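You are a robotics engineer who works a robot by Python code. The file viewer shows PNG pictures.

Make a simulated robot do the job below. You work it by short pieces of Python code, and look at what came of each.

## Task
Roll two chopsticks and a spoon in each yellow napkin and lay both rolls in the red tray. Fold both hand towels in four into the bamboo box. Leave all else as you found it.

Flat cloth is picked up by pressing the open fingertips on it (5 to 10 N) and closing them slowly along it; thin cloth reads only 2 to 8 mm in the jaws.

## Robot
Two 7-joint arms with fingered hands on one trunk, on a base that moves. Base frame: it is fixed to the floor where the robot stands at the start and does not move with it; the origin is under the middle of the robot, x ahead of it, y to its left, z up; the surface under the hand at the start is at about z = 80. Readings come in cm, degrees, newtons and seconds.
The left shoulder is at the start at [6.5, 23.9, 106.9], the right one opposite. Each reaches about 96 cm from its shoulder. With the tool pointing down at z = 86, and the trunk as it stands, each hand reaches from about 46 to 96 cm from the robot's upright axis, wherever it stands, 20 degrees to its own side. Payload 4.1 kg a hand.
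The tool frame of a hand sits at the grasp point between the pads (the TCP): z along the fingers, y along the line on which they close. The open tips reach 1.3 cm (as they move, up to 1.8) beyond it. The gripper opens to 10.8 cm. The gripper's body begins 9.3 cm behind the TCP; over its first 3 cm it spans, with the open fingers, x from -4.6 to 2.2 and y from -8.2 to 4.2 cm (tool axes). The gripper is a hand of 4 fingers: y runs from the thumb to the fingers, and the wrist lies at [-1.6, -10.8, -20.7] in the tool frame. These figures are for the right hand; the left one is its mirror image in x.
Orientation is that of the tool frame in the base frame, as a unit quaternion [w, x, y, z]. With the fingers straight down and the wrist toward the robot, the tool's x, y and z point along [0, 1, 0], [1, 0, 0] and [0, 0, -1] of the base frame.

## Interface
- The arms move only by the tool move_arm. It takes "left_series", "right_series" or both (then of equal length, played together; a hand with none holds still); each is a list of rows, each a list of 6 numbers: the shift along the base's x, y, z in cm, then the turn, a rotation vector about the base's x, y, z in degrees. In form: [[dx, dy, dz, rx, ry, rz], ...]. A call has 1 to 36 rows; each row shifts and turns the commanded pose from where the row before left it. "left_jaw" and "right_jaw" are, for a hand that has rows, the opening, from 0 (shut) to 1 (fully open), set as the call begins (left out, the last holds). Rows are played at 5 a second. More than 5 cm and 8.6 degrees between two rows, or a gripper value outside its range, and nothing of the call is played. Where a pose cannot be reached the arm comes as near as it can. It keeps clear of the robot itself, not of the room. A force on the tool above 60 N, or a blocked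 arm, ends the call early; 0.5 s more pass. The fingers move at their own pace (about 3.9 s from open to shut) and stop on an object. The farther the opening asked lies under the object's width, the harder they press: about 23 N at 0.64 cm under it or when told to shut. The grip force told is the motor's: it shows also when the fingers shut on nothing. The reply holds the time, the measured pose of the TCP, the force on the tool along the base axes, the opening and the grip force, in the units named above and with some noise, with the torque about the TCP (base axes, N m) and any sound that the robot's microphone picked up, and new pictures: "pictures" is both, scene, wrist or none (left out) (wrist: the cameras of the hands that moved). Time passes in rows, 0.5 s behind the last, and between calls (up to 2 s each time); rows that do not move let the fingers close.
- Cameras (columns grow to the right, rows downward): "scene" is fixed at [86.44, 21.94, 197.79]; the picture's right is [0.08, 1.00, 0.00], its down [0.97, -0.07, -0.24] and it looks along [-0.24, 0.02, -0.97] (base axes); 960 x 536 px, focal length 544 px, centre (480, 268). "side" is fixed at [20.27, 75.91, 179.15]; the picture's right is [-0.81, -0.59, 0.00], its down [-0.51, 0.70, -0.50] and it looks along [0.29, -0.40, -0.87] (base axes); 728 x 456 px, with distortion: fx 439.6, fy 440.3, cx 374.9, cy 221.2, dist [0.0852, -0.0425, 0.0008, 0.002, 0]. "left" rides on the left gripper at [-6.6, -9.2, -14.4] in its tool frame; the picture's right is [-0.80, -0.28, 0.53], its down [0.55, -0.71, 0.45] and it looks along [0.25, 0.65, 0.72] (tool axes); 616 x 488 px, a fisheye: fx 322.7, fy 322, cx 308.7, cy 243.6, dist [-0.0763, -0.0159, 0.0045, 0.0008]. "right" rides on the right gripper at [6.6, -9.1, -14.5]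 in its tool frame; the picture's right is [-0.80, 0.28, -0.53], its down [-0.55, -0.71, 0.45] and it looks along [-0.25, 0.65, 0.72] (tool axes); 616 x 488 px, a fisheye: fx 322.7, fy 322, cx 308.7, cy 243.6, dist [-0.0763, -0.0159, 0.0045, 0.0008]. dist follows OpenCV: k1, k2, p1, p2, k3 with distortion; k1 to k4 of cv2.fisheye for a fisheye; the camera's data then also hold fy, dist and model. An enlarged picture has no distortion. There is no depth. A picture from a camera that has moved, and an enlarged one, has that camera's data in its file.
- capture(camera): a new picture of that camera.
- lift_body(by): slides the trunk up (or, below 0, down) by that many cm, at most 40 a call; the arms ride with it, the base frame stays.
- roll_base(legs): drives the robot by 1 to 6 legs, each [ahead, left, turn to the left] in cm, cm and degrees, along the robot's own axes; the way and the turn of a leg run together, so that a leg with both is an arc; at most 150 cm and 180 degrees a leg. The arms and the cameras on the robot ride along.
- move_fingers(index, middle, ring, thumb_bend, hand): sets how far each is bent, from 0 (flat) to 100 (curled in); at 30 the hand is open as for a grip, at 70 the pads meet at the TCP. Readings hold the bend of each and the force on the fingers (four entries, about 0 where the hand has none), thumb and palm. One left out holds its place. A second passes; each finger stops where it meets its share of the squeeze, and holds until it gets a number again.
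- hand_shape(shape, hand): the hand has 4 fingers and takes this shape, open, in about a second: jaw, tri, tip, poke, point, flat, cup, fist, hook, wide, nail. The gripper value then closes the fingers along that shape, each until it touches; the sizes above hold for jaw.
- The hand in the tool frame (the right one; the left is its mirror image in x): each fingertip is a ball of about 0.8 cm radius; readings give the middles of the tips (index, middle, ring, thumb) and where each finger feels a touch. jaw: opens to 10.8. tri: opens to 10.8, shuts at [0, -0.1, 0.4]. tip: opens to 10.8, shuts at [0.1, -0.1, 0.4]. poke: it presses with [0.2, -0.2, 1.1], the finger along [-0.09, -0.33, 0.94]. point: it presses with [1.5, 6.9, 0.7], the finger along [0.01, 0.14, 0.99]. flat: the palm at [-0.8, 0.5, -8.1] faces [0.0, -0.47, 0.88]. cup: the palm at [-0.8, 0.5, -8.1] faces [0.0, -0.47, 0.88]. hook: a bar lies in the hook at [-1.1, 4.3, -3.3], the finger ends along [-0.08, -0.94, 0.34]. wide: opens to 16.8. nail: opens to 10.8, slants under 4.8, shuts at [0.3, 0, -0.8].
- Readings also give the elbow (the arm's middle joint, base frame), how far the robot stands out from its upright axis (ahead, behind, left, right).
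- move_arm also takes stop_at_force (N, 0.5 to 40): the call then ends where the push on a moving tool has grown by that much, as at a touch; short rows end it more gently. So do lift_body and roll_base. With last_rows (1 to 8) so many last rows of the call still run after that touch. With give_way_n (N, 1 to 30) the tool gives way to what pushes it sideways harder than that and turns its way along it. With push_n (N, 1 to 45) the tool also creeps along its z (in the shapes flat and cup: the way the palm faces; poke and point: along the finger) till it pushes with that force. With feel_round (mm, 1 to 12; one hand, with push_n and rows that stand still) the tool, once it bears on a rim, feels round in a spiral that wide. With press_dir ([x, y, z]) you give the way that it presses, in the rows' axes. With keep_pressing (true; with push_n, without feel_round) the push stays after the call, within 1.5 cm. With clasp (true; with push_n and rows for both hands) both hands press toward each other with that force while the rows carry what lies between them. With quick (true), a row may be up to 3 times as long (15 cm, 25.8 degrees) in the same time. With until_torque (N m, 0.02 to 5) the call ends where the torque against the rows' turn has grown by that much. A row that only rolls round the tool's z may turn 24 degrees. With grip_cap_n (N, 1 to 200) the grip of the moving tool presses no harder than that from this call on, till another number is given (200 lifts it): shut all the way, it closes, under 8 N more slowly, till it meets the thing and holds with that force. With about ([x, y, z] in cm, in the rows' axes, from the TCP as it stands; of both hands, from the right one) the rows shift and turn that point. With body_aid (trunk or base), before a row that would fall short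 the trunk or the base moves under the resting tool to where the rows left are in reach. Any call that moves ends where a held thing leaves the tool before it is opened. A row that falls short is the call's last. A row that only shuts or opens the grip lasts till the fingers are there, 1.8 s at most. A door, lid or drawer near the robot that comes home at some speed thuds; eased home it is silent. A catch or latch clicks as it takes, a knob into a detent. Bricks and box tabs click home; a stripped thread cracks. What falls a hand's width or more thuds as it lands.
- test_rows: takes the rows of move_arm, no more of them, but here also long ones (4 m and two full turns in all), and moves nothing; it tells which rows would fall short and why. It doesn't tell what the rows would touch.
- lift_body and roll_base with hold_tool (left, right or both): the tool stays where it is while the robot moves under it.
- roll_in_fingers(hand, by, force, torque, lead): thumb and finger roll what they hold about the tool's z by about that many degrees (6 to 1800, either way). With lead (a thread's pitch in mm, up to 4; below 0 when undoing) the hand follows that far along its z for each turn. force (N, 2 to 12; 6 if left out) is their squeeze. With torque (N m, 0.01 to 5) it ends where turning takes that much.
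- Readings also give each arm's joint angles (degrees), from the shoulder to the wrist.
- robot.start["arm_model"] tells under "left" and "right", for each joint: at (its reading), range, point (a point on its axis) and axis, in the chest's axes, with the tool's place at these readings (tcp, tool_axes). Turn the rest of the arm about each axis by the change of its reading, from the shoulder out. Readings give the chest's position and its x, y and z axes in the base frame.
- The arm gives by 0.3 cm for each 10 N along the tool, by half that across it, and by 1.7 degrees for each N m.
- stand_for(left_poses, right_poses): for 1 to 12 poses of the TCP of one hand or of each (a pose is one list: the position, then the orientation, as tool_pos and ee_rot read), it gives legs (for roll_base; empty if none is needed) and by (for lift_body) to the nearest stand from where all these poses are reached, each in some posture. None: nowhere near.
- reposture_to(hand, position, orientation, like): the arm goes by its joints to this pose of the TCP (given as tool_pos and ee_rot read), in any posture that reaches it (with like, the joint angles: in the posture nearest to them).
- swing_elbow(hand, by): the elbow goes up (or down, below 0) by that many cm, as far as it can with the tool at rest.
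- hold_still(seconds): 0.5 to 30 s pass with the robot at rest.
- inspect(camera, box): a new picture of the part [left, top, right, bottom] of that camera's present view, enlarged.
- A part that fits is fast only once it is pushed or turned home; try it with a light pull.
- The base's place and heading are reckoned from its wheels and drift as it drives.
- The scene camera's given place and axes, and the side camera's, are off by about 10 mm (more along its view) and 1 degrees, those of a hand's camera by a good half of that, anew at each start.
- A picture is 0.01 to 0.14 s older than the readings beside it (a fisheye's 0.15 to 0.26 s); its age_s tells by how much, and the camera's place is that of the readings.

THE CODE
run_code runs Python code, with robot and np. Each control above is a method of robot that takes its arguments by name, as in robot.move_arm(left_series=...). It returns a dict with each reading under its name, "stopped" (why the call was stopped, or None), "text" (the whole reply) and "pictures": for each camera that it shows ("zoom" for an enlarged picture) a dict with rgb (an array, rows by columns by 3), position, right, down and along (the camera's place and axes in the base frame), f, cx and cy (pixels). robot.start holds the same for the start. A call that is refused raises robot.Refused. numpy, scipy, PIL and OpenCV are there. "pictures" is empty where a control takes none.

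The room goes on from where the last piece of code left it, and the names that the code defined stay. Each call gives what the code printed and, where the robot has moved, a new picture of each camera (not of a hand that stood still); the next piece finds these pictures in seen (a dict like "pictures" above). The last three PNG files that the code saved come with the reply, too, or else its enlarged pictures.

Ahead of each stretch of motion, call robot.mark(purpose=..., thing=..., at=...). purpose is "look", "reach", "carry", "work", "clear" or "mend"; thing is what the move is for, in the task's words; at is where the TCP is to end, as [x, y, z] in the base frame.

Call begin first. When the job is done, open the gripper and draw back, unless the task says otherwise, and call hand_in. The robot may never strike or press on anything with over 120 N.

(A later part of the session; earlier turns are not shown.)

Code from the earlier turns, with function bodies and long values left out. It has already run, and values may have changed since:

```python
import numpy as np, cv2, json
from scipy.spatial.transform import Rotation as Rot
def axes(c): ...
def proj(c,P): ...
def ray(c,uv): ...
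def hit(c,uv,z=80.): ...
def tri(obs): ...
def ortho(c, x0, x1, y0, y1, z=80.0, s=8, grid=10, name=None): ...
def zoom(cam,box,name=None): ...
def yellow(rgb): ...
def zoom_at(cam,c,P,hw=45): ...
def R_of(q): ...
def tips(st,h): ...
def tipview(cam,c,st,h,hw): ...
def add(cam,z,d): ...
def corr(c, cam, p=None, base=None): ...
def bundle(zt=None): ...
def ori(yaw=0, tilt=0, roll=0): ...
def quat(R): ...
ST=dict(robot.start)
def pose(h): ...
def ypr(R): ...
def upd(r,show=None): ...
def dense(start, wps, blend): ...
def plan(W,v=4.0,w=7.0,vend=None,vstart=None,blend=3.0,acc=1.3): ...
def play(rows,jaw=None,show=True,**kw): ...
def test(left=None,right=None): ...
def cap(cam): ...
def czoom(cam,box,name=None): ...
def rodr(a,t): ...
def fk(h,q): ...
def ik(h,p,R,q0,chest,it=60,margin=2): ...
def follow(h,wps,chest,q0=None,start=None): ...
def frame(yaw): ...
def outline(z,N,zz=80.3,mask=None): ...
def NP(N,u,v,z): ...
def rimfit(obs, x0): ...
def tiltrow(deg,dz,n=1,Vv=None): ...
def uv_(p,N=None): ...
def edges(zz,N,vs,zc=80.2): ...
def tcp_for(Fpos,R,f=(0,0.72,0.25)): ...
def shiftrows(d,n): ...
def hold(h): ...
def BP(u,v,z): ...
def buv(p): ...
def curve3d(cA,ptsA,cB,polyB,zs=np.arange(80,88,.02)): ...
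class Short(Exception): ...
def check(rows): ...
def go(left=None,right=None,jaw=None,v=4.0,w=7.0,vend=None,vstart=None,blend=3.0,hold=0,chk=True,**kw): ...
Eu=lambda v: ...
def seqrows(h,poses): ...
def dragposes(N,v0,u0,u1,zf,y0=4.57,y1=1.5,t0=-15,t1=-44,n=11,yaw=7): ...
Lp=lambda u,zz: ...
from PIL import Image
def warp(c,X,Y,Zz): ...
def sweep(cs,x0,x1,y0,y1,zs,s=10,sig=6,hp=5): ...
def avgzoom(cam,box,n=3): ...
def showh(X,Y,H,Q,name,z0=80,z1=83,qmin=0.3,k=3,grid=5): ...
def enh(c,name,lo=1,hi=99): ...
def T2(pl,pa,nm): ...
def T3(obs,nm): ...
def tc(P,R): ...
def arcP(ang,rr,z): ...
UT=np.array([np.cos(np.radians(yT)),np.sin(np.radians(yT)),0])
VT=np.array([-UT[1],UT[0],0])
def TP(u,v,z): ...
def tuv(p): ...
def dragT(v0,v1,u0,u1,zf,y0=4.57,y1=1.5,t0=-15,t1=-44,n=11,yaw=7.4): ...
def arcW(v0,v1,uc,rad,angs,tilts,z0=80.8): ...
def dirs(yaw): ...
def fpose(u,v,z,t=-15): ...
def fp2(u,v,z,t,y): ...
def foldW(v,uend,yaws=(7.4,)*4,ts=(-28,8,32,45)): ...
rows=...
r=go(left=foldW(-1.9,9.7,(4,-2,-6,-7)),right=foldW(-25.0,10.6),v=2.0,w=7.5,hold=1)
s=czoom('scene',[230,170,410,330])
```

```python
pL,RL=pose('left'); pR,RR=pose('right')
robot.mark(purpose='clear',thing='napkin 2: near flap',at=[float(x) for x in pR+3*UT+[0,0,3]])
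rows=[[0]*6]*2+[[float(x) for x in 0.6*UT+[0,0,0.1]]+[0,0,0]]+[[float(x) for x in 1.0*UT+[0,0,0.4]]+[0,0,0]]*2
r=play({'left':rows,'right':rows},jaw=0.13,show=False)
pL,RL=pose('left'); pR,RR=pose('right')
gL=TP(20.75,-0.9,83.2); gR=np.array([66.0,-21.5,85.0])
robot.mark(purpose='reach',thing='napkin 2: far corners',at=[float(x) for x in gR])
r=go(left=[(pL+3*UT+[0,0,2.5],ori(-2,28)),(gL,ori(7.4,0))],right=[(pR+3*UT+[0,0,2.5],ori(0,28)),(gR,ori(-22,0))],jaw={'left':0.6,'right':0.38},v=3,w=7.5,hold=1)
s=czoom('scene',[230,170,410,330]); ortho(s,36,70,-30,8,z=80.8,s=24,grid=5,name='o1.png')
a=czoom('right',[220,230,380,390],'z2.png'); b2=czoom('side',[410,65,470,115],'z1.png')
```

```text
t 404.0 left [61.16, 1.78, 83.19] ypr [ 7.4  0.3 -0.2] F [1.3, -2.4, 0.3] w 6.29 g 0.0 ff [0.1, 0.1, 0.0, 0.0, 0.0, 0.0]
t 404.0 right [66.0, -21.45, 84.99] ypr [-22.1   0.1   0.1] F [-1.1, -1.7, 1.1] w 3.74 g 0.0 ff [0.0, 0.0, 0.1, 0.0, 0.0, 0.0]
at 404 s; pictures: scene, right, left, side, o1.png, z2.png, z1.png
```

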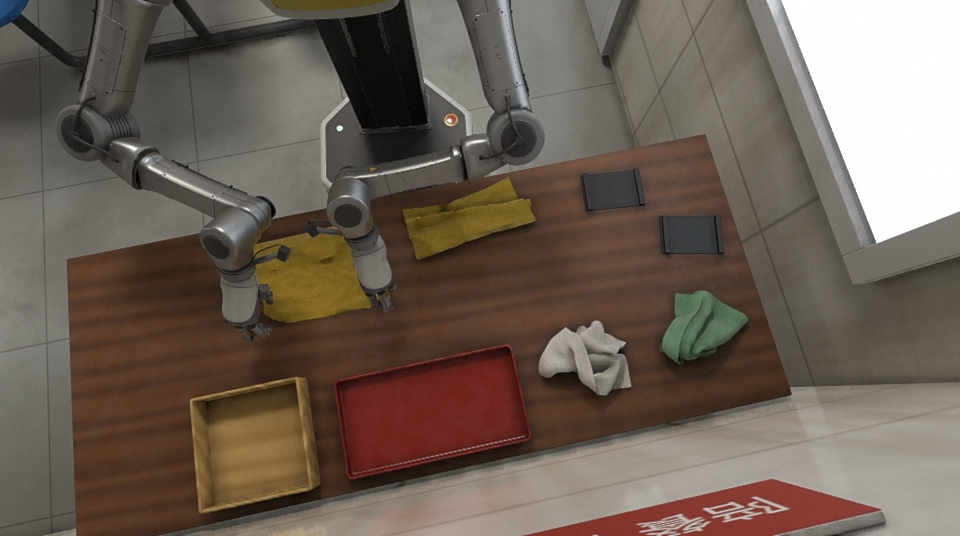

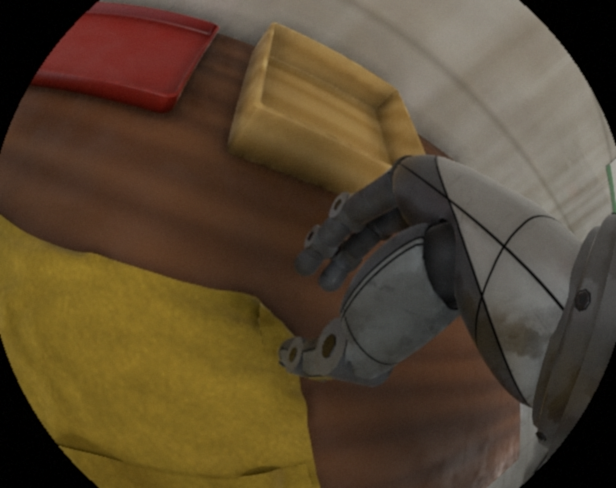

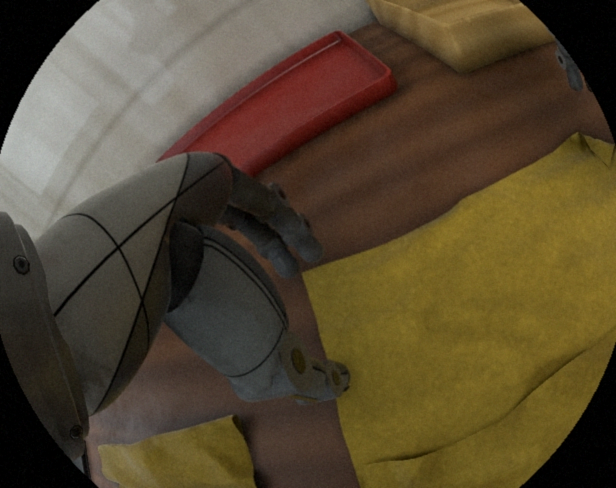

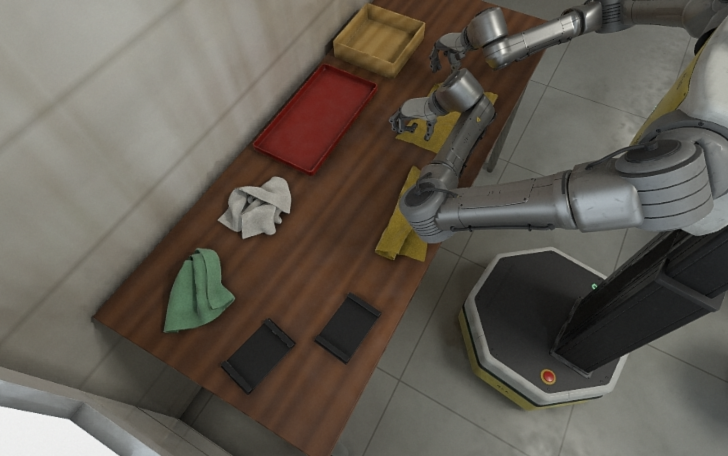

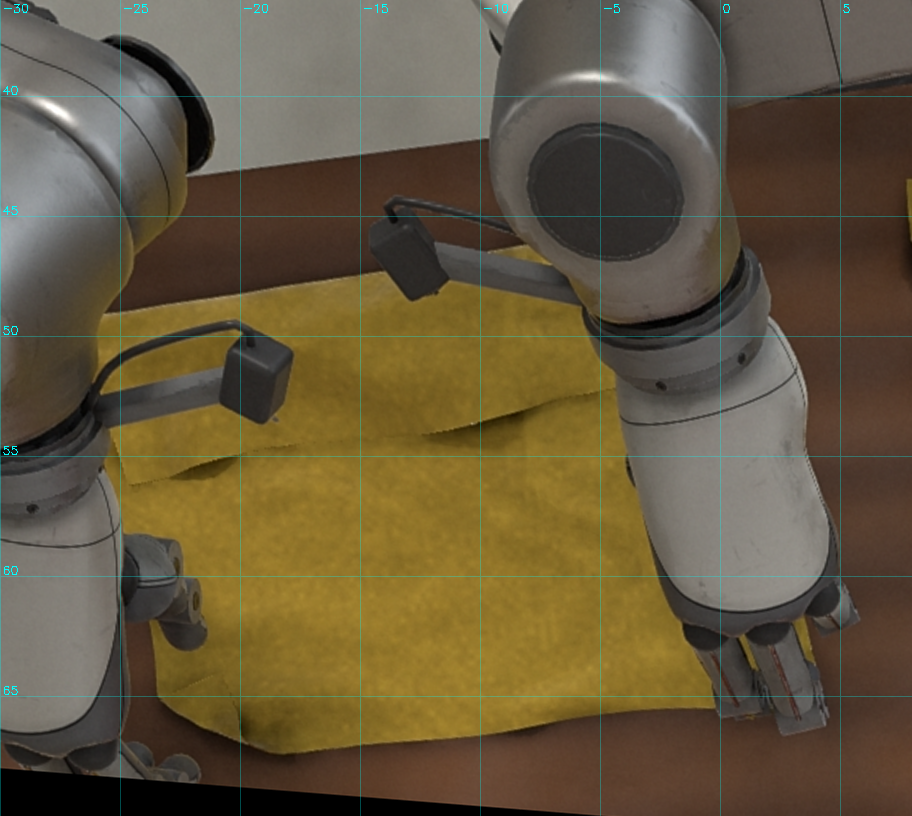

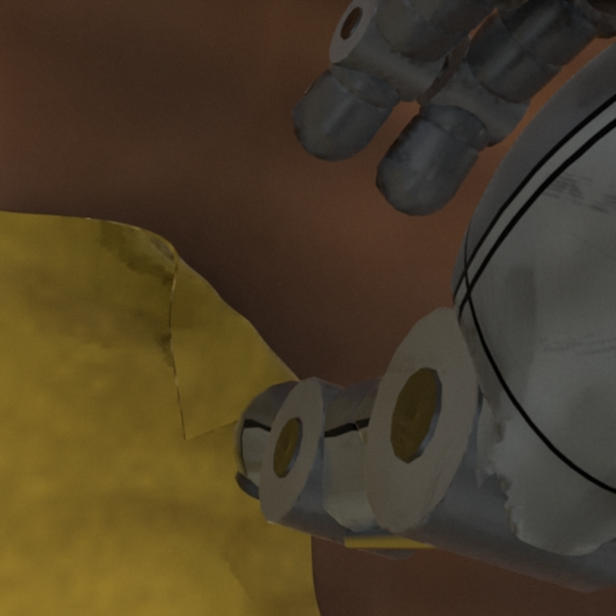

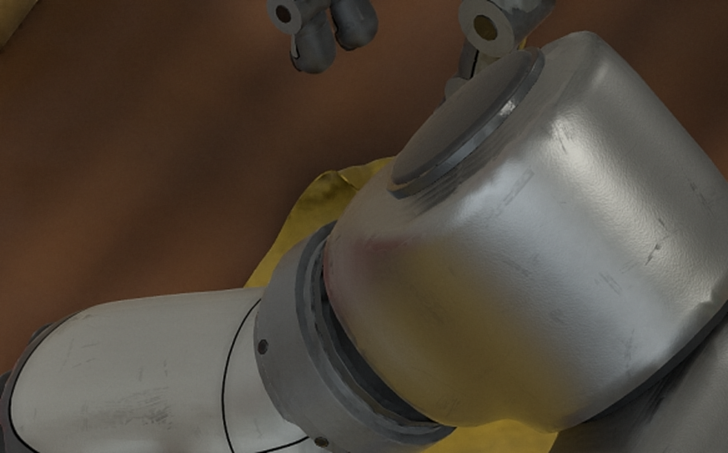

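```python
s=czoom('scene',[255,305,300,330],'z1.png'); l=czoom('left',[560,115,616,170],'z3.png')
print(proj(s,np.array([[64.2,-20.7,80.8],[66.8,-20.1,80.8],[65,-23.4,80.8]])))
cl=cap('left'); print('left corner',tuv(hit(cl,(303,273),80.1)),'edge',tuv(hit(cl,(340,262),80.1)),tuv(hit(cl,(334,392),80.1)))
```

```text
[[470.72553437 134.46887667]
 [513.6456427  320.43428434]
 [271.0337279  208.14529664]]
left corner [[25.6   0.76]] edge [[25.01 -2.21]] [[16.49  0.37]]
at 404 s; pictures: z1.png, z3.png
```

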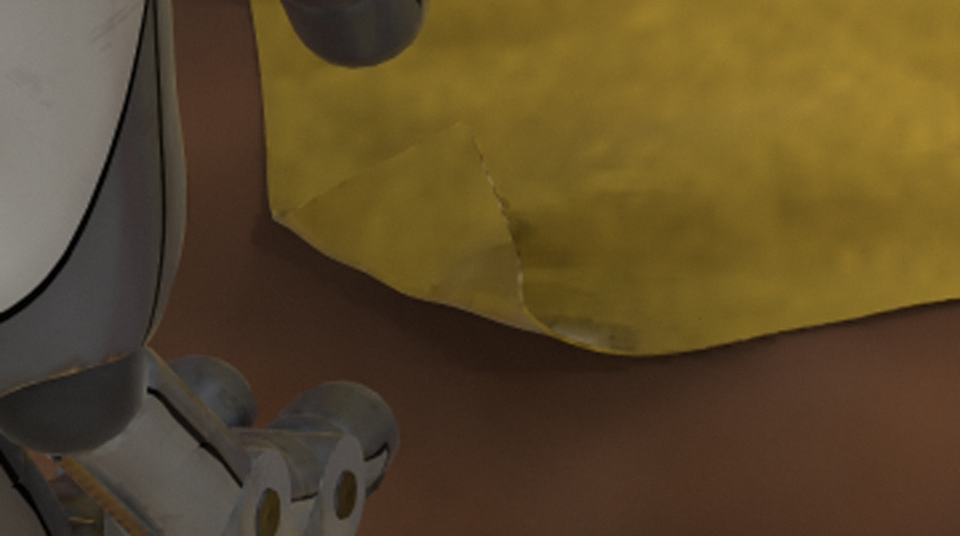

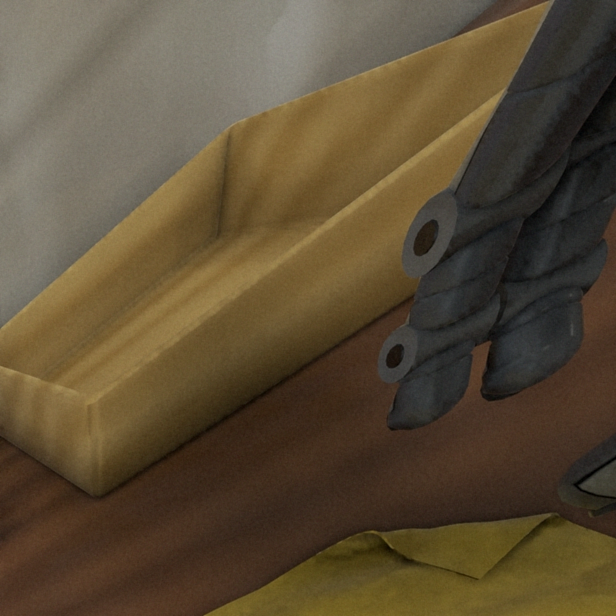

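```python
T3([(s,(463,122)),(a,(185,438)),(l,(481,578))],'ear tip')
T3([(s,(535,328)),(a,(176,260)),(l,(378,532))],'fold left')
T3([(s,(272,217)),(l,(555,515))],'fold right')
T3([(s,(635,355)),(a,(100,219))],'edge')
```

```text
ear tip [ 63.95 -20.94  80.63] [0.08, 0.02, 0.09]
fold left [ 66.91 -19.86  81.36] [0.26, 0.06, 0.21]
fold right [ 65.14 -23.35  80.87] [0.0, 0.0]
edge [ 67.42 -18.44  80.87] [0.01, 0.01]
at 404 s; pictures: none, as the robot has not moved
```

```python
ue,ve=dirs(-27); Re=ori(-27,0)
gR=np.array([66.0,-21.55,81.58])-1.2*ue
gL=TP(24.55-3.95,-1.0,81.75)
robot.mark(purpose='reach',thing='napkin 2: far corners',at=[float(x) for x in gR])
r=go(left=[(gL,ori(7.4,0))],right=[(gR,Re)],jaw={'right':0.29},v=1.2,vend=0.5)
print(np.round(tips(ST,'right'),2),tuv(tips(ST,'left')))
r=play({'right':[[0]*6]*3},jaw=0,grip_cap_n=12)
a=czoom('right',[220,230,380,390],'z2.png'); l=czoom('left',[560,90,616,160],'z3.png')
```

```text
t 405.1 left [61.09, 1.66, 81.77] ypr [ 7.4 -0.  -0.2] F [2.6, -0.8, 1.3] w 6.29 g 0.1 ff [0.1, 0.0, 0.1, 0.0, 0.0, 0.0]
t 405.1 right [64.9, -21.02, 81.52] ypr [-27.   -0.2   0. ] F [-2.1, -1.5, 2.4] w 3.04 g 0.0 ff [0.1, 0.0, 0.0, 0.0, 0.0, 0.0]
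[[ 67.38 -20.97  81.02]
 [ 66.85 -22.76  81.19]
 [ 63.24 -23.34  87.56]
 [ 62.75 -20.35  81.23]] [[24.83 -1.46]
 [24.46  0.43]
 [19.49  1.57]
 [16.55 -1.11]]
t 407.4 right [64.92, -21.02, 81.55] ypr [-27.   -0.2   0. ] F [-2.1, -1.4, 2.5] w 0.0 g 11.9 ff [0.1, 0.0, 0.1, 0.1, 0.0, 0.0]
at 407 s; pictures: scene, right, left, side, z2.png, z3.png
```

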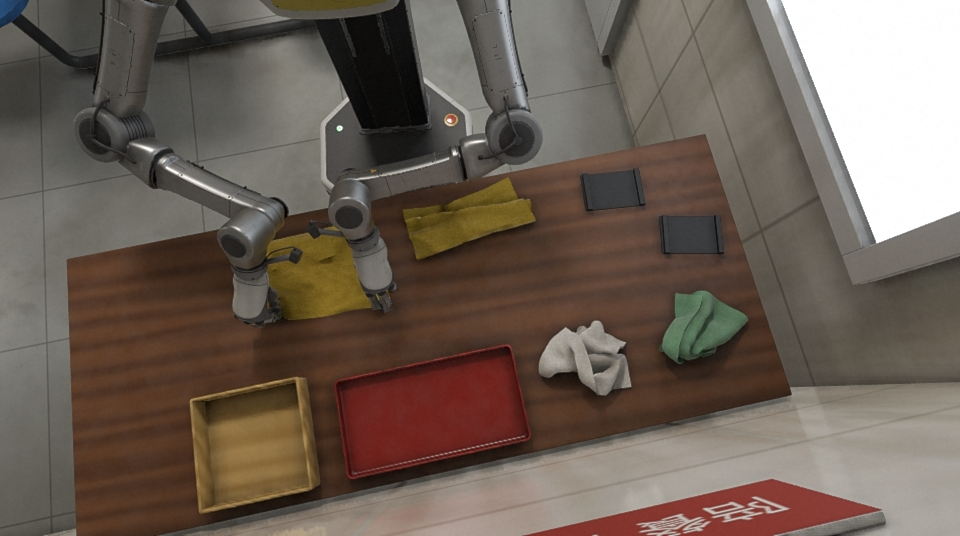

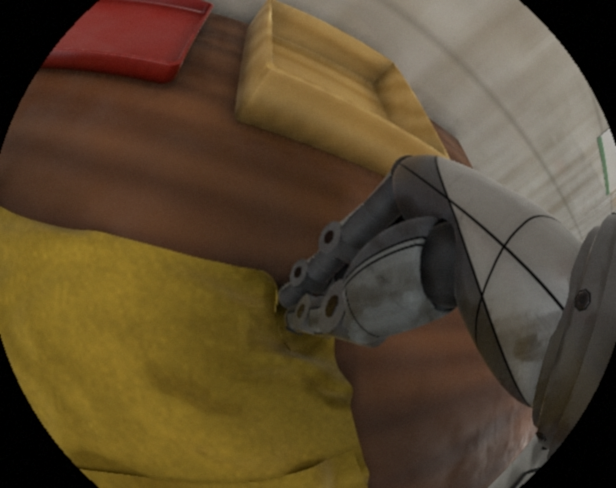

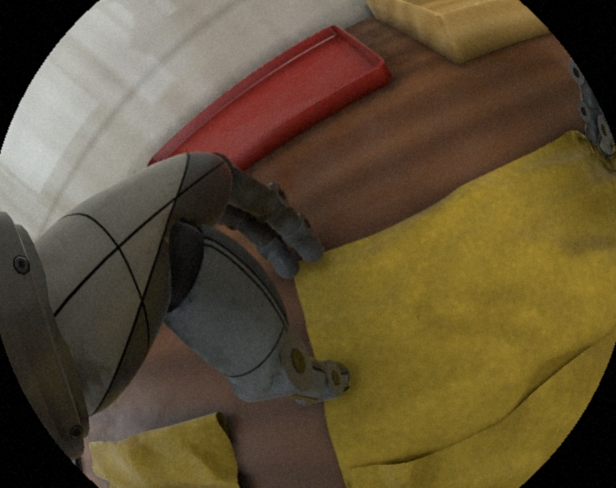

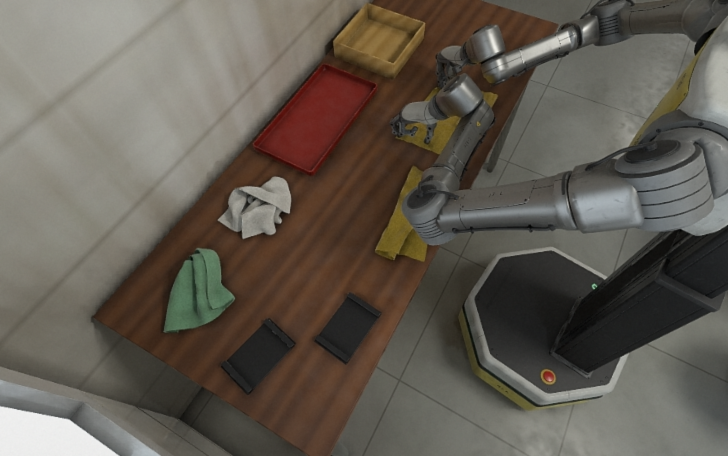

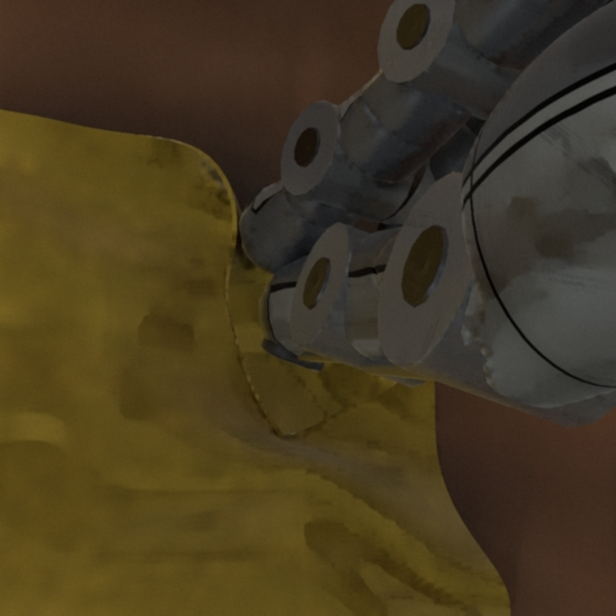

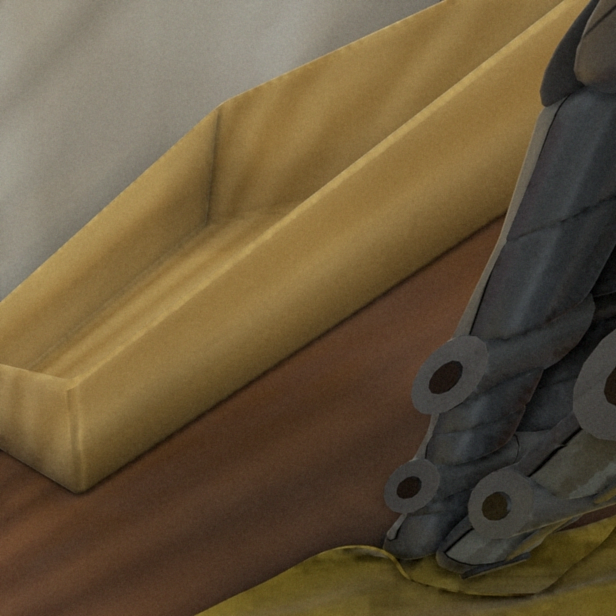

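```python
r=play({'left':[[float(x) for x in -0.25*VT]+[0,0,0],[float(x) for x in -0.25*VT+[0,0,-0.25]]+[0,0,0],[0,0,-0.25,0,0,0]]+[[0]*6]*3},push_n=9)
print(tuv(tips(ST,'left')),tips(ST,'left')[:,2])
r=play({'left':[[float(x) for x in -0.2*UT]+[0,0,0]]*11+[[0]*6]*2},jaw=0,push_n=9,grip_cap_n=12)
print(tuv(tips(ST,'left')),tips(ST,'left')[:,2])
r=play({'left':shiftrows([-0.4,0,1.6],3),'right':shiftrows([-0.4,0,1.6],3)})
a=czoom('right',[200,220,400,420],'z2.png'); l=czoom('left',[240,220,440,420],'z3.png')
```

```text
t 409.1 left [61.22, 1.17, 81.28] ypr [ 7.4 -0.5 -0.2] F [0.0, 0.3, 8.9] w 6.5 g 0.0 ff [0.0, 0.0, 0.0, 0.0, 0.6, 0.0]
[[24.81 -1.83]
 [24.49 -0.11]
 [19.51  1.07]
 [16.62 -1.62]] [80.80558744 80.89807545 87.24267053 80.9455186 ]
t 412.2 left [58.85, 0.82, 81.36] ypr [ 7.1 -0.  -0.3] F [-1.6, 1.5, 10.3] w 0.0 g 0.1 ff [0.0, 0.0, 0.0, 0.0, 8.9, 0.1]
[[19.26 -2.3 ]
 [18.28 -0.6 ]
 [17.17  1.05]
 [16.83 -1.69]] [80.97423013 80.94461913 87.32539856 80.95079977]
t 413.7 left [58.56, 0.84, 82.5] ypr [ 7.4 -0.  -0.2] F [1.8, 0.1, -0.1] w 0.0 g 12.3 ff [0.1, 0.0, 0.1, 0.0, 0.0, 0.0]
t 413.7 right [64.63, -21.09, 83.13] ypr [-27.   -0.2   0. ] F [-0.8, 0.6, -0.9] w 0.0 g 3.4 ff [0.1, 0.0, 0.0, 0.0, 0.0, 0.1]
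at 414 s; pictures: scene, right, left, side, z2.png, z3.png
```

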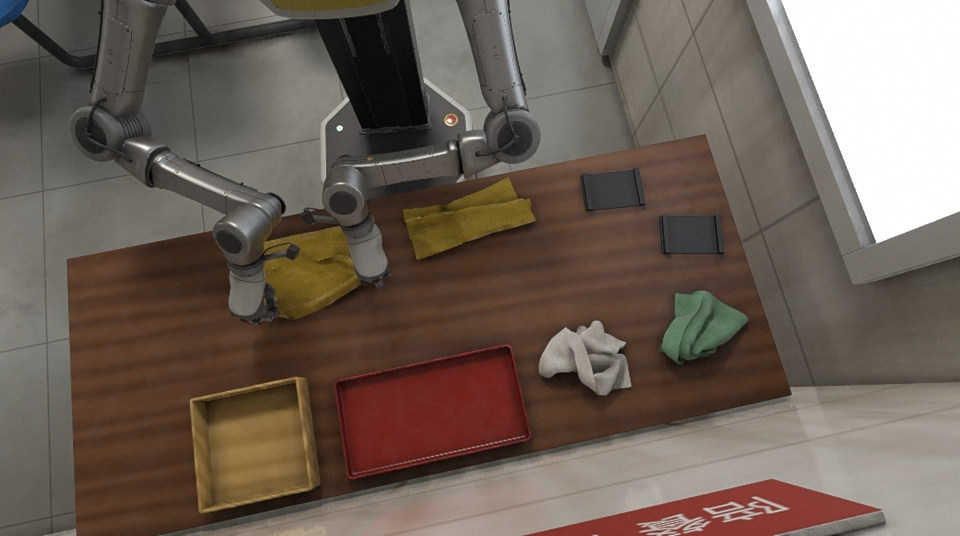

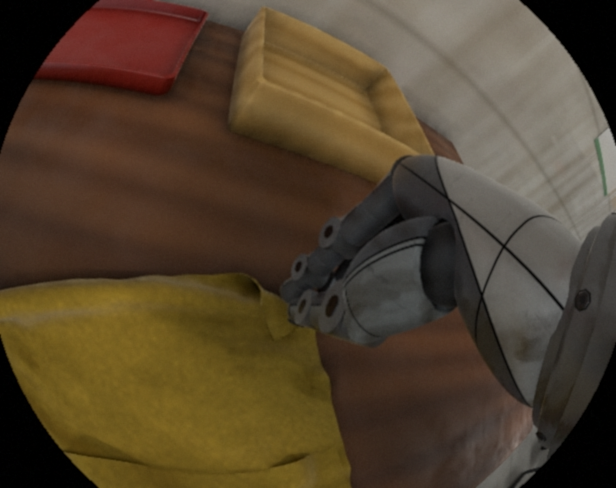

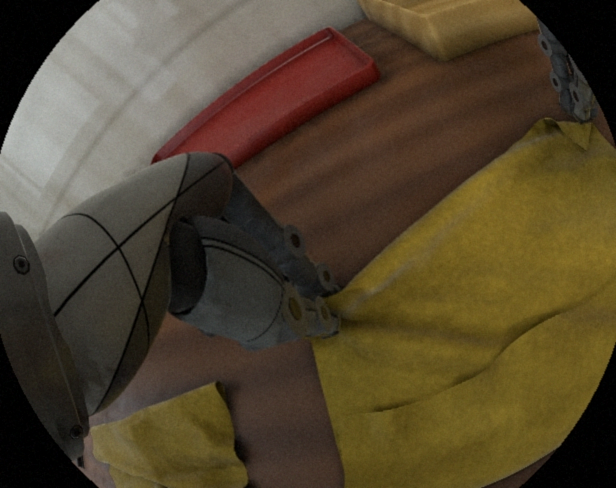

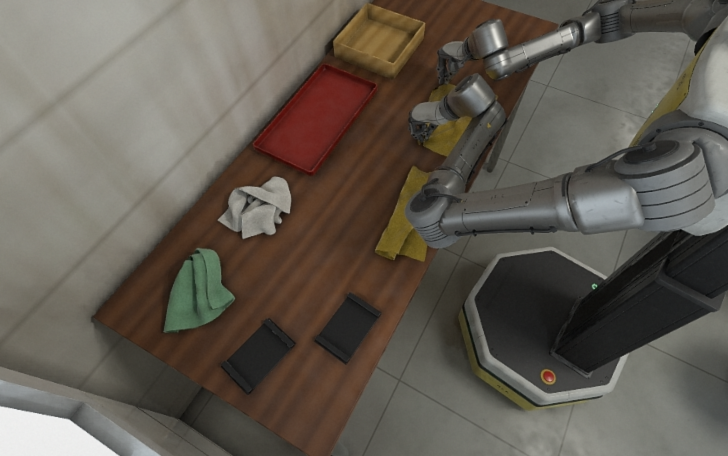

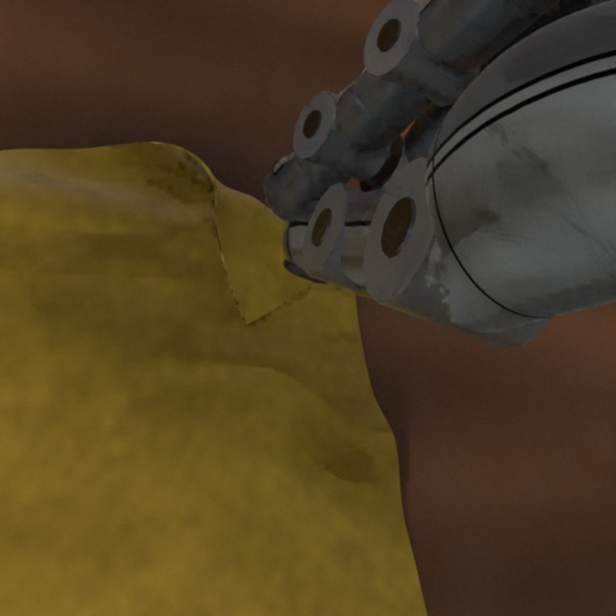

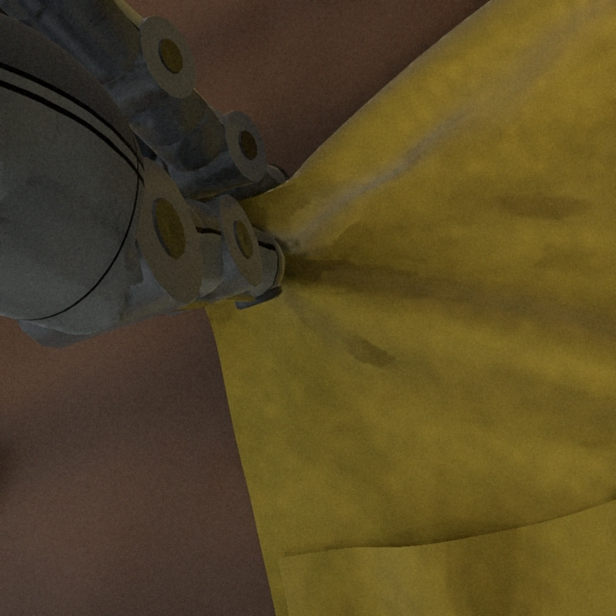

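```python
s=czoom('scene',[230,170,410,330]); ortho(s,36,70,-30,8,z=80.4,s=24,grid=5,name='o1.png')
for nm,uv,z in [('tip',(248,322),80.6),('foldL',(214,183),81.3),('edge',(160,143),80.9),('edge2',(40,150),80.3),('side',(358,300),80.3),('side2',(396,436),80.2)]: print(nm,hit(a,uv,z).round(1))
cr=cap('right'); print([hit(cr,uv,80.3).round(1).tolist() for uv in [(200,275),(150,277),(100,279),(50,283)]])
```

```text
tip [[ 63.  -20.2  80.6]]
foldL [[ 65.8 -18.8  81.3]]
edge [[ 66.7 -17.5  80.9]]
edge2 [[ 66.1 -15.   80.3]]
side [[ 64.1 -23.4  80.3]]
side2 [[ 61.  -24.5  80.2]]
[[[66.2, -15.1, 80.3]], [[65.1, -12.2, 80.3]], [[64.0, -9.2, 80.3]], [[62.7, -6.0, 80.3]]]
at 414 s; pictures: o1.png
```

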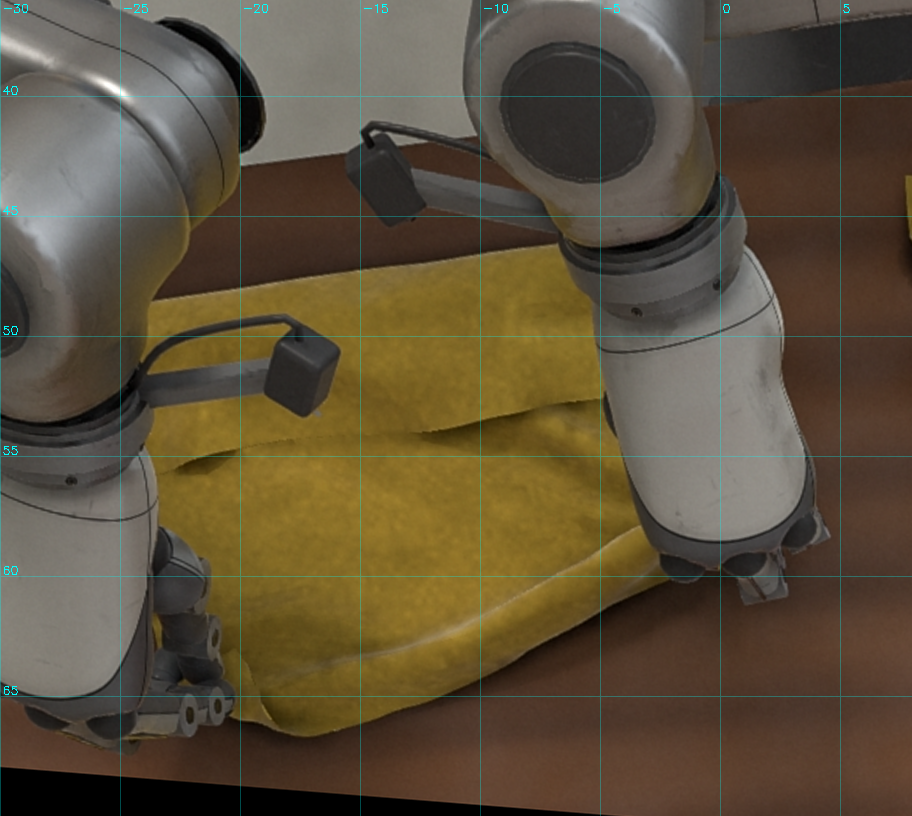

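```python
Rl=ori(82.7,0); ul,vl=dirs(82.7)
gR=np.array([63.9,-18.55,81.75])
robot.mark(purpose='mend',thing='napkin 2: grip the far right corner anew',at=[float(x) for x in gR])
p,R=pose('right')
r=go(right=[(np.array([64.3,-20.5,85]),ori(15,0)),(gR+[0,0,2.4],ori(75,0)),(gR,Rl)],jaw=0.6,v=3,w=8,vend=0.6)
r=play({'right':[[0,0,-0.25,0,0,0]]*2+[[0]*6]*3},push_n=9)
print(np.round(tips(ST,'right'),2))
r=play({'right':[[float(x) for x in 0.2*ul]+[0,0,0]]*11+[[0]*6]*3},jaw=0,push_n=9,grip_cap_n=12)
print(np.round(tips(ST,'right'),2))
r=play({'right':shiftrows([-0.4,0,1.6],3)+[[0]*6]})
a=czoom('right',[200,220,400,420],'z2.png'); l=czoom('left',[440,110,616,290],'z3.png')
```

```text
t 418.0 right [63.82, -18.45, 81.73] ypr [82.3 -0.1 -0.2] F [-2.0, -1.1, 1.5] w 6.5 g 0.1 ff [0.0, 0.0, 0.0, 0.0, 0.0, 0.0]
t 419.5 right [63.84, -18.41, 81.29] ypr [82.8 -0.3 -0.3] F [-2.8, -0.4, 10.5] w 6.5 g 0.1 ff [0.1, 0.1, 0.1, 0.0, 0.1, 0.0]
[[ 62.95 -14.39  80.88]
 [ 64.78 -14.4   80.93]
 [ 66.54 -19.12  87.3 ]
 [ 64.23 -22.36  80.99]]
t 422.8 right [64.26, -16.16, 81.39] ypr [82.8  0.1 -0.4] F [-3.3, -1.6, 7.7] w 0.0 g 11.8 ff [0.0, 0.0, 0.0, 0.1, 0.0, 0.1]
[[ 63.37 -15.37  81.04]
 [ 65.12 -15.73  80.95]
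 [ 66.96 -16.84  87.41]
 [ 64.28 -17.33  81.01]]
t 424.4 right [63.8, -16.28, 82.54] ypr [82.9 -0.  -0.3] F [-0.5, 1.1, -0.2] w 0.0 g 11.5 ff [0.1, 0.0, 0.1, 0.0, 0.0, 0.0]
at 424 s; pictures: scene, right, side, z2.png, z3.png
```

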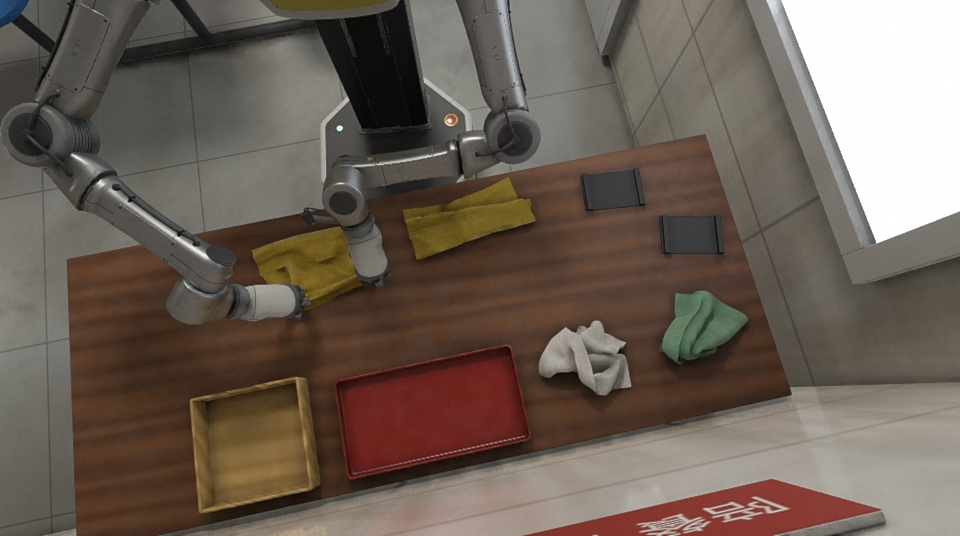

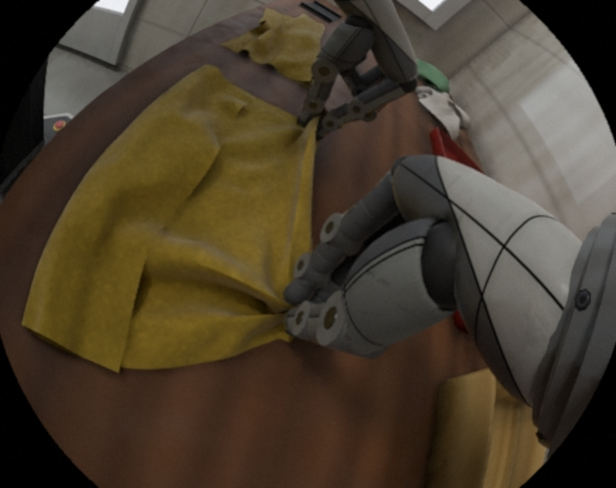

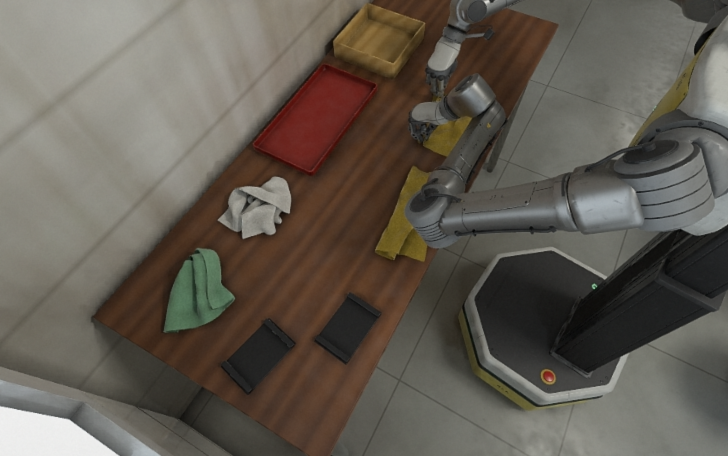

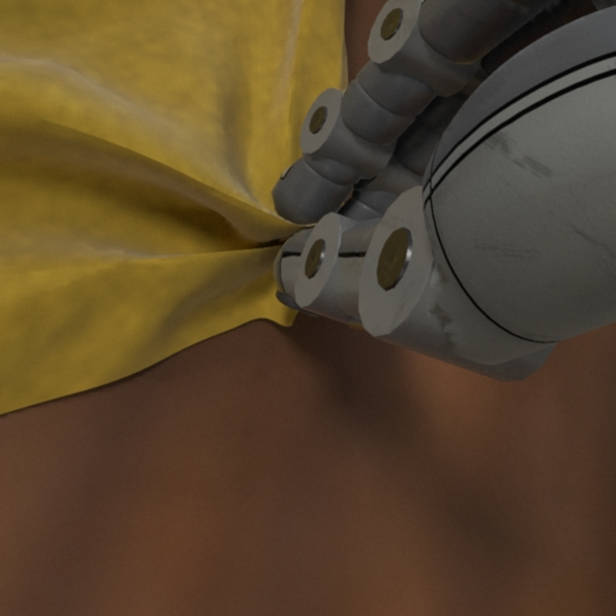

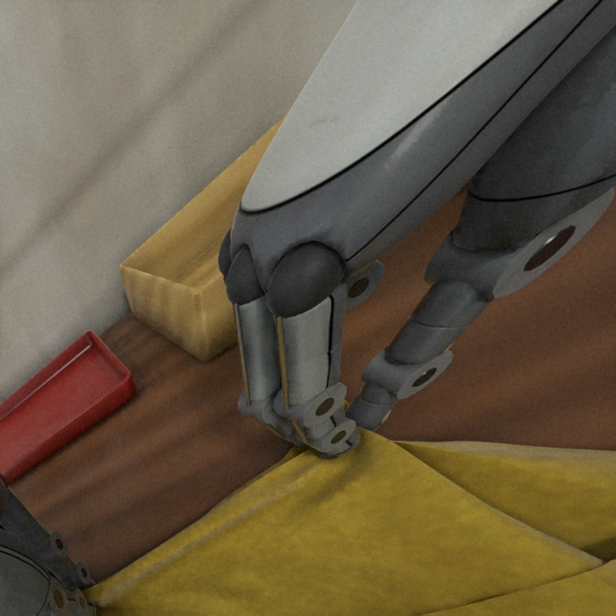

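```python
PL=hold('left'); PR=hold('right'); print(tuv([PL,PR]),PL[2],PR[2])
vl_,vr_=tuv(PL)[0][1],tuv(PR)[0][1]
def Rr(a_): return Rot.from_rotvec(-VT*np.radians(a_))*Rl
WL=[(tc(TP(u,vl_,z),ori(7.4,t)),ori(7.4,t)) for u,z,t in [(15.2,84.8,-6),(11.0,86.2,-16),(7.2,85.0,-28),(5.2,83.0,-36)]]
WR=[(tc(TP(u,vr_+dv,z),Rr(t)),Rr(t)) for u,z,t,dv in [(18.0,88.3,8,0.3),(11.3,91.0,22,0.5),(4.6,88.2,36,0.4),(0.9,82.6,45,0.2)]]
robot.mark(purpose='work',thing='napkin 2: wind the far part over the bundle',at=[float(x) for x in WR[-1][0]])
r=go(left=WL,right=WR,v=2.2,w=6,hold=1)
s=czoom('scene',[230,170,410,330]); ortho(s,36,70,-30,8,z=81.2,s=24,grid=5,name='o1.png')
a=czoom('right',[170,170,400,400],'z2.png'); l=czoom('left',[280,150,520,390],'z3.png')
```

```text
[[ 17.64  -1.54]
 [ 20.99 -19.54]] 82.10014729338401 82.1400143997408
t 427.9 left [45.92, -0.8, 83.57] ypr [  7.3 -36.3   0.2] F [-0.9, -3.6, 3.3] w 0.0 g 11.6 ff [0.0, 0.0, 0.1, 0.0, 0.0, 0.1]
t 427.9 right [43.53, -18.73, 83.0] ypr [ 86.8 -10.4 -43.9] F [-0.7, -0.5, 2.4] w 0.0 g 11.9 ff [0.0, 0.1, 0.0, 0.1, 0.0, 0.0]
at 428 s; pictures: scene, right, left, side, o1.png, z2.png, z3.png
```

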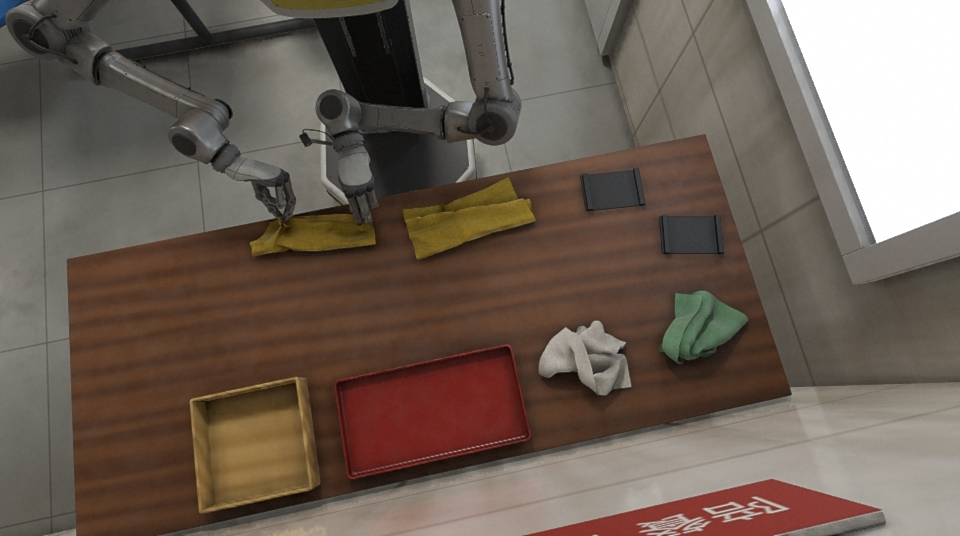

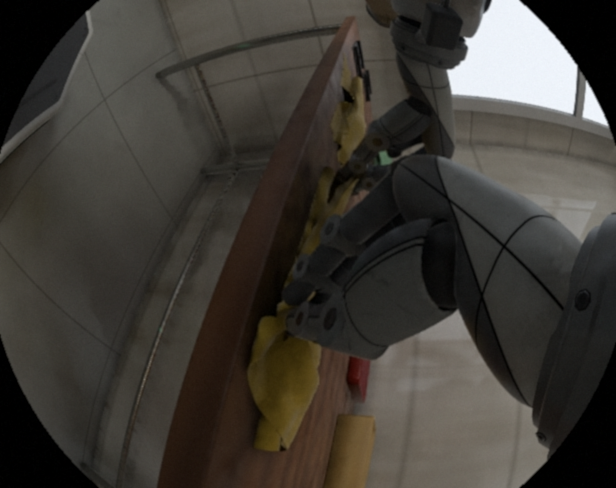

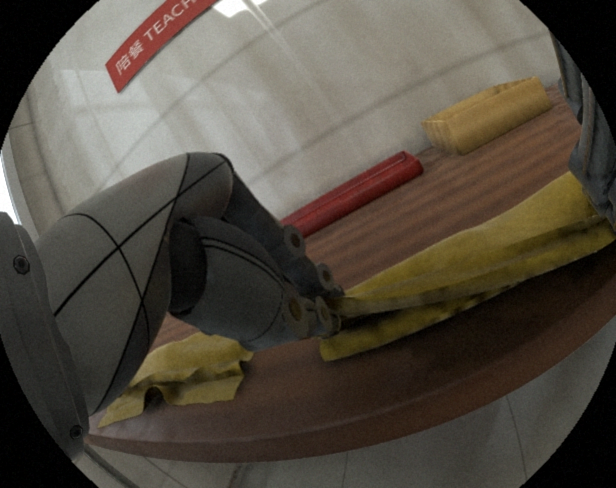

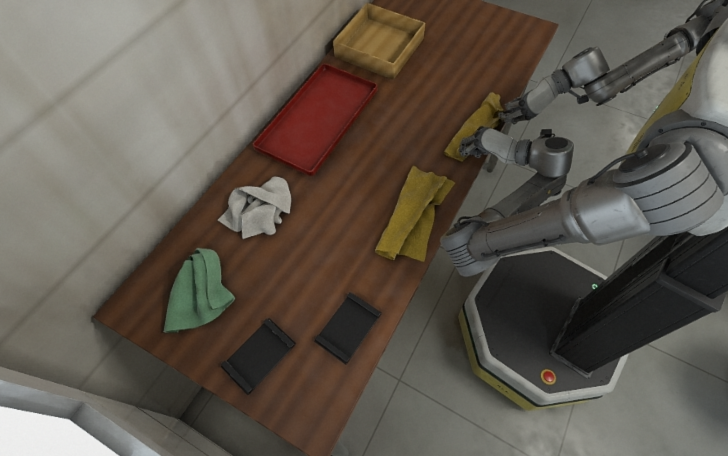

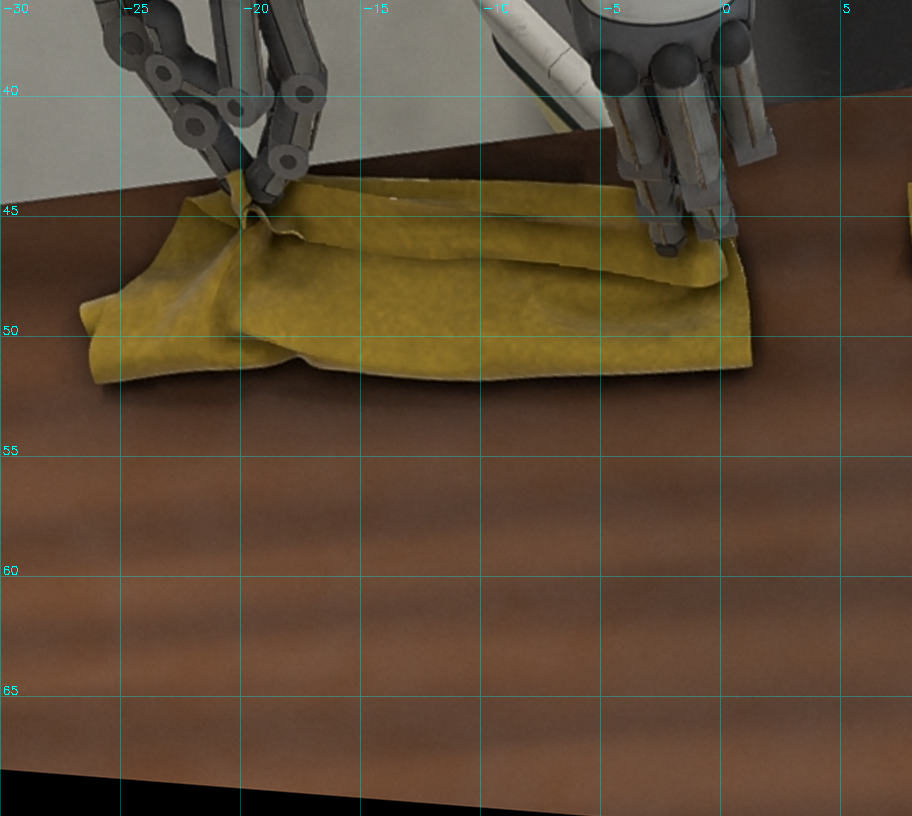

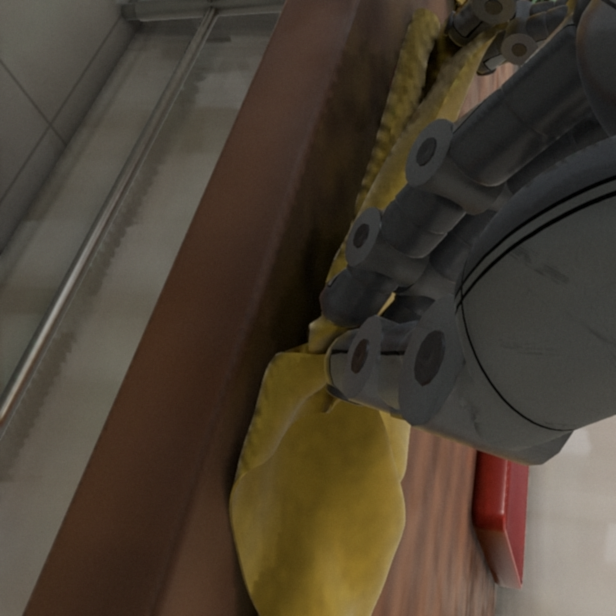

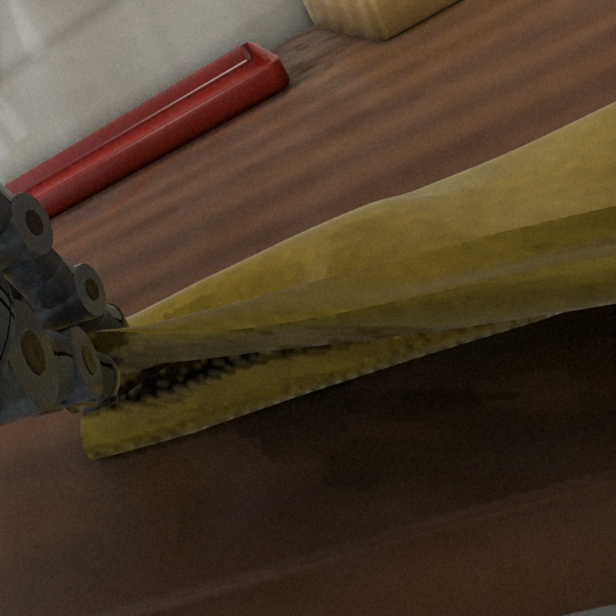

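```python
s=avgzoom('scene',[270,195,390,265]); b2=avgzoom('side',[435,85,525,170])
Image.fromarray(s['rgb'].astype(np.uint8)).save('z1.png'); Image.fromarray(b2['rgb'].astype(np.uint8)).save('z2.png')
l=avgzoom('left',[400,150,616,340]); Image.fromarray(l['rgb'].astype(np.uint8)).save('z3.png')
```

```text
at 428 s; pictures: z1.png, z2.png, z3.png
```

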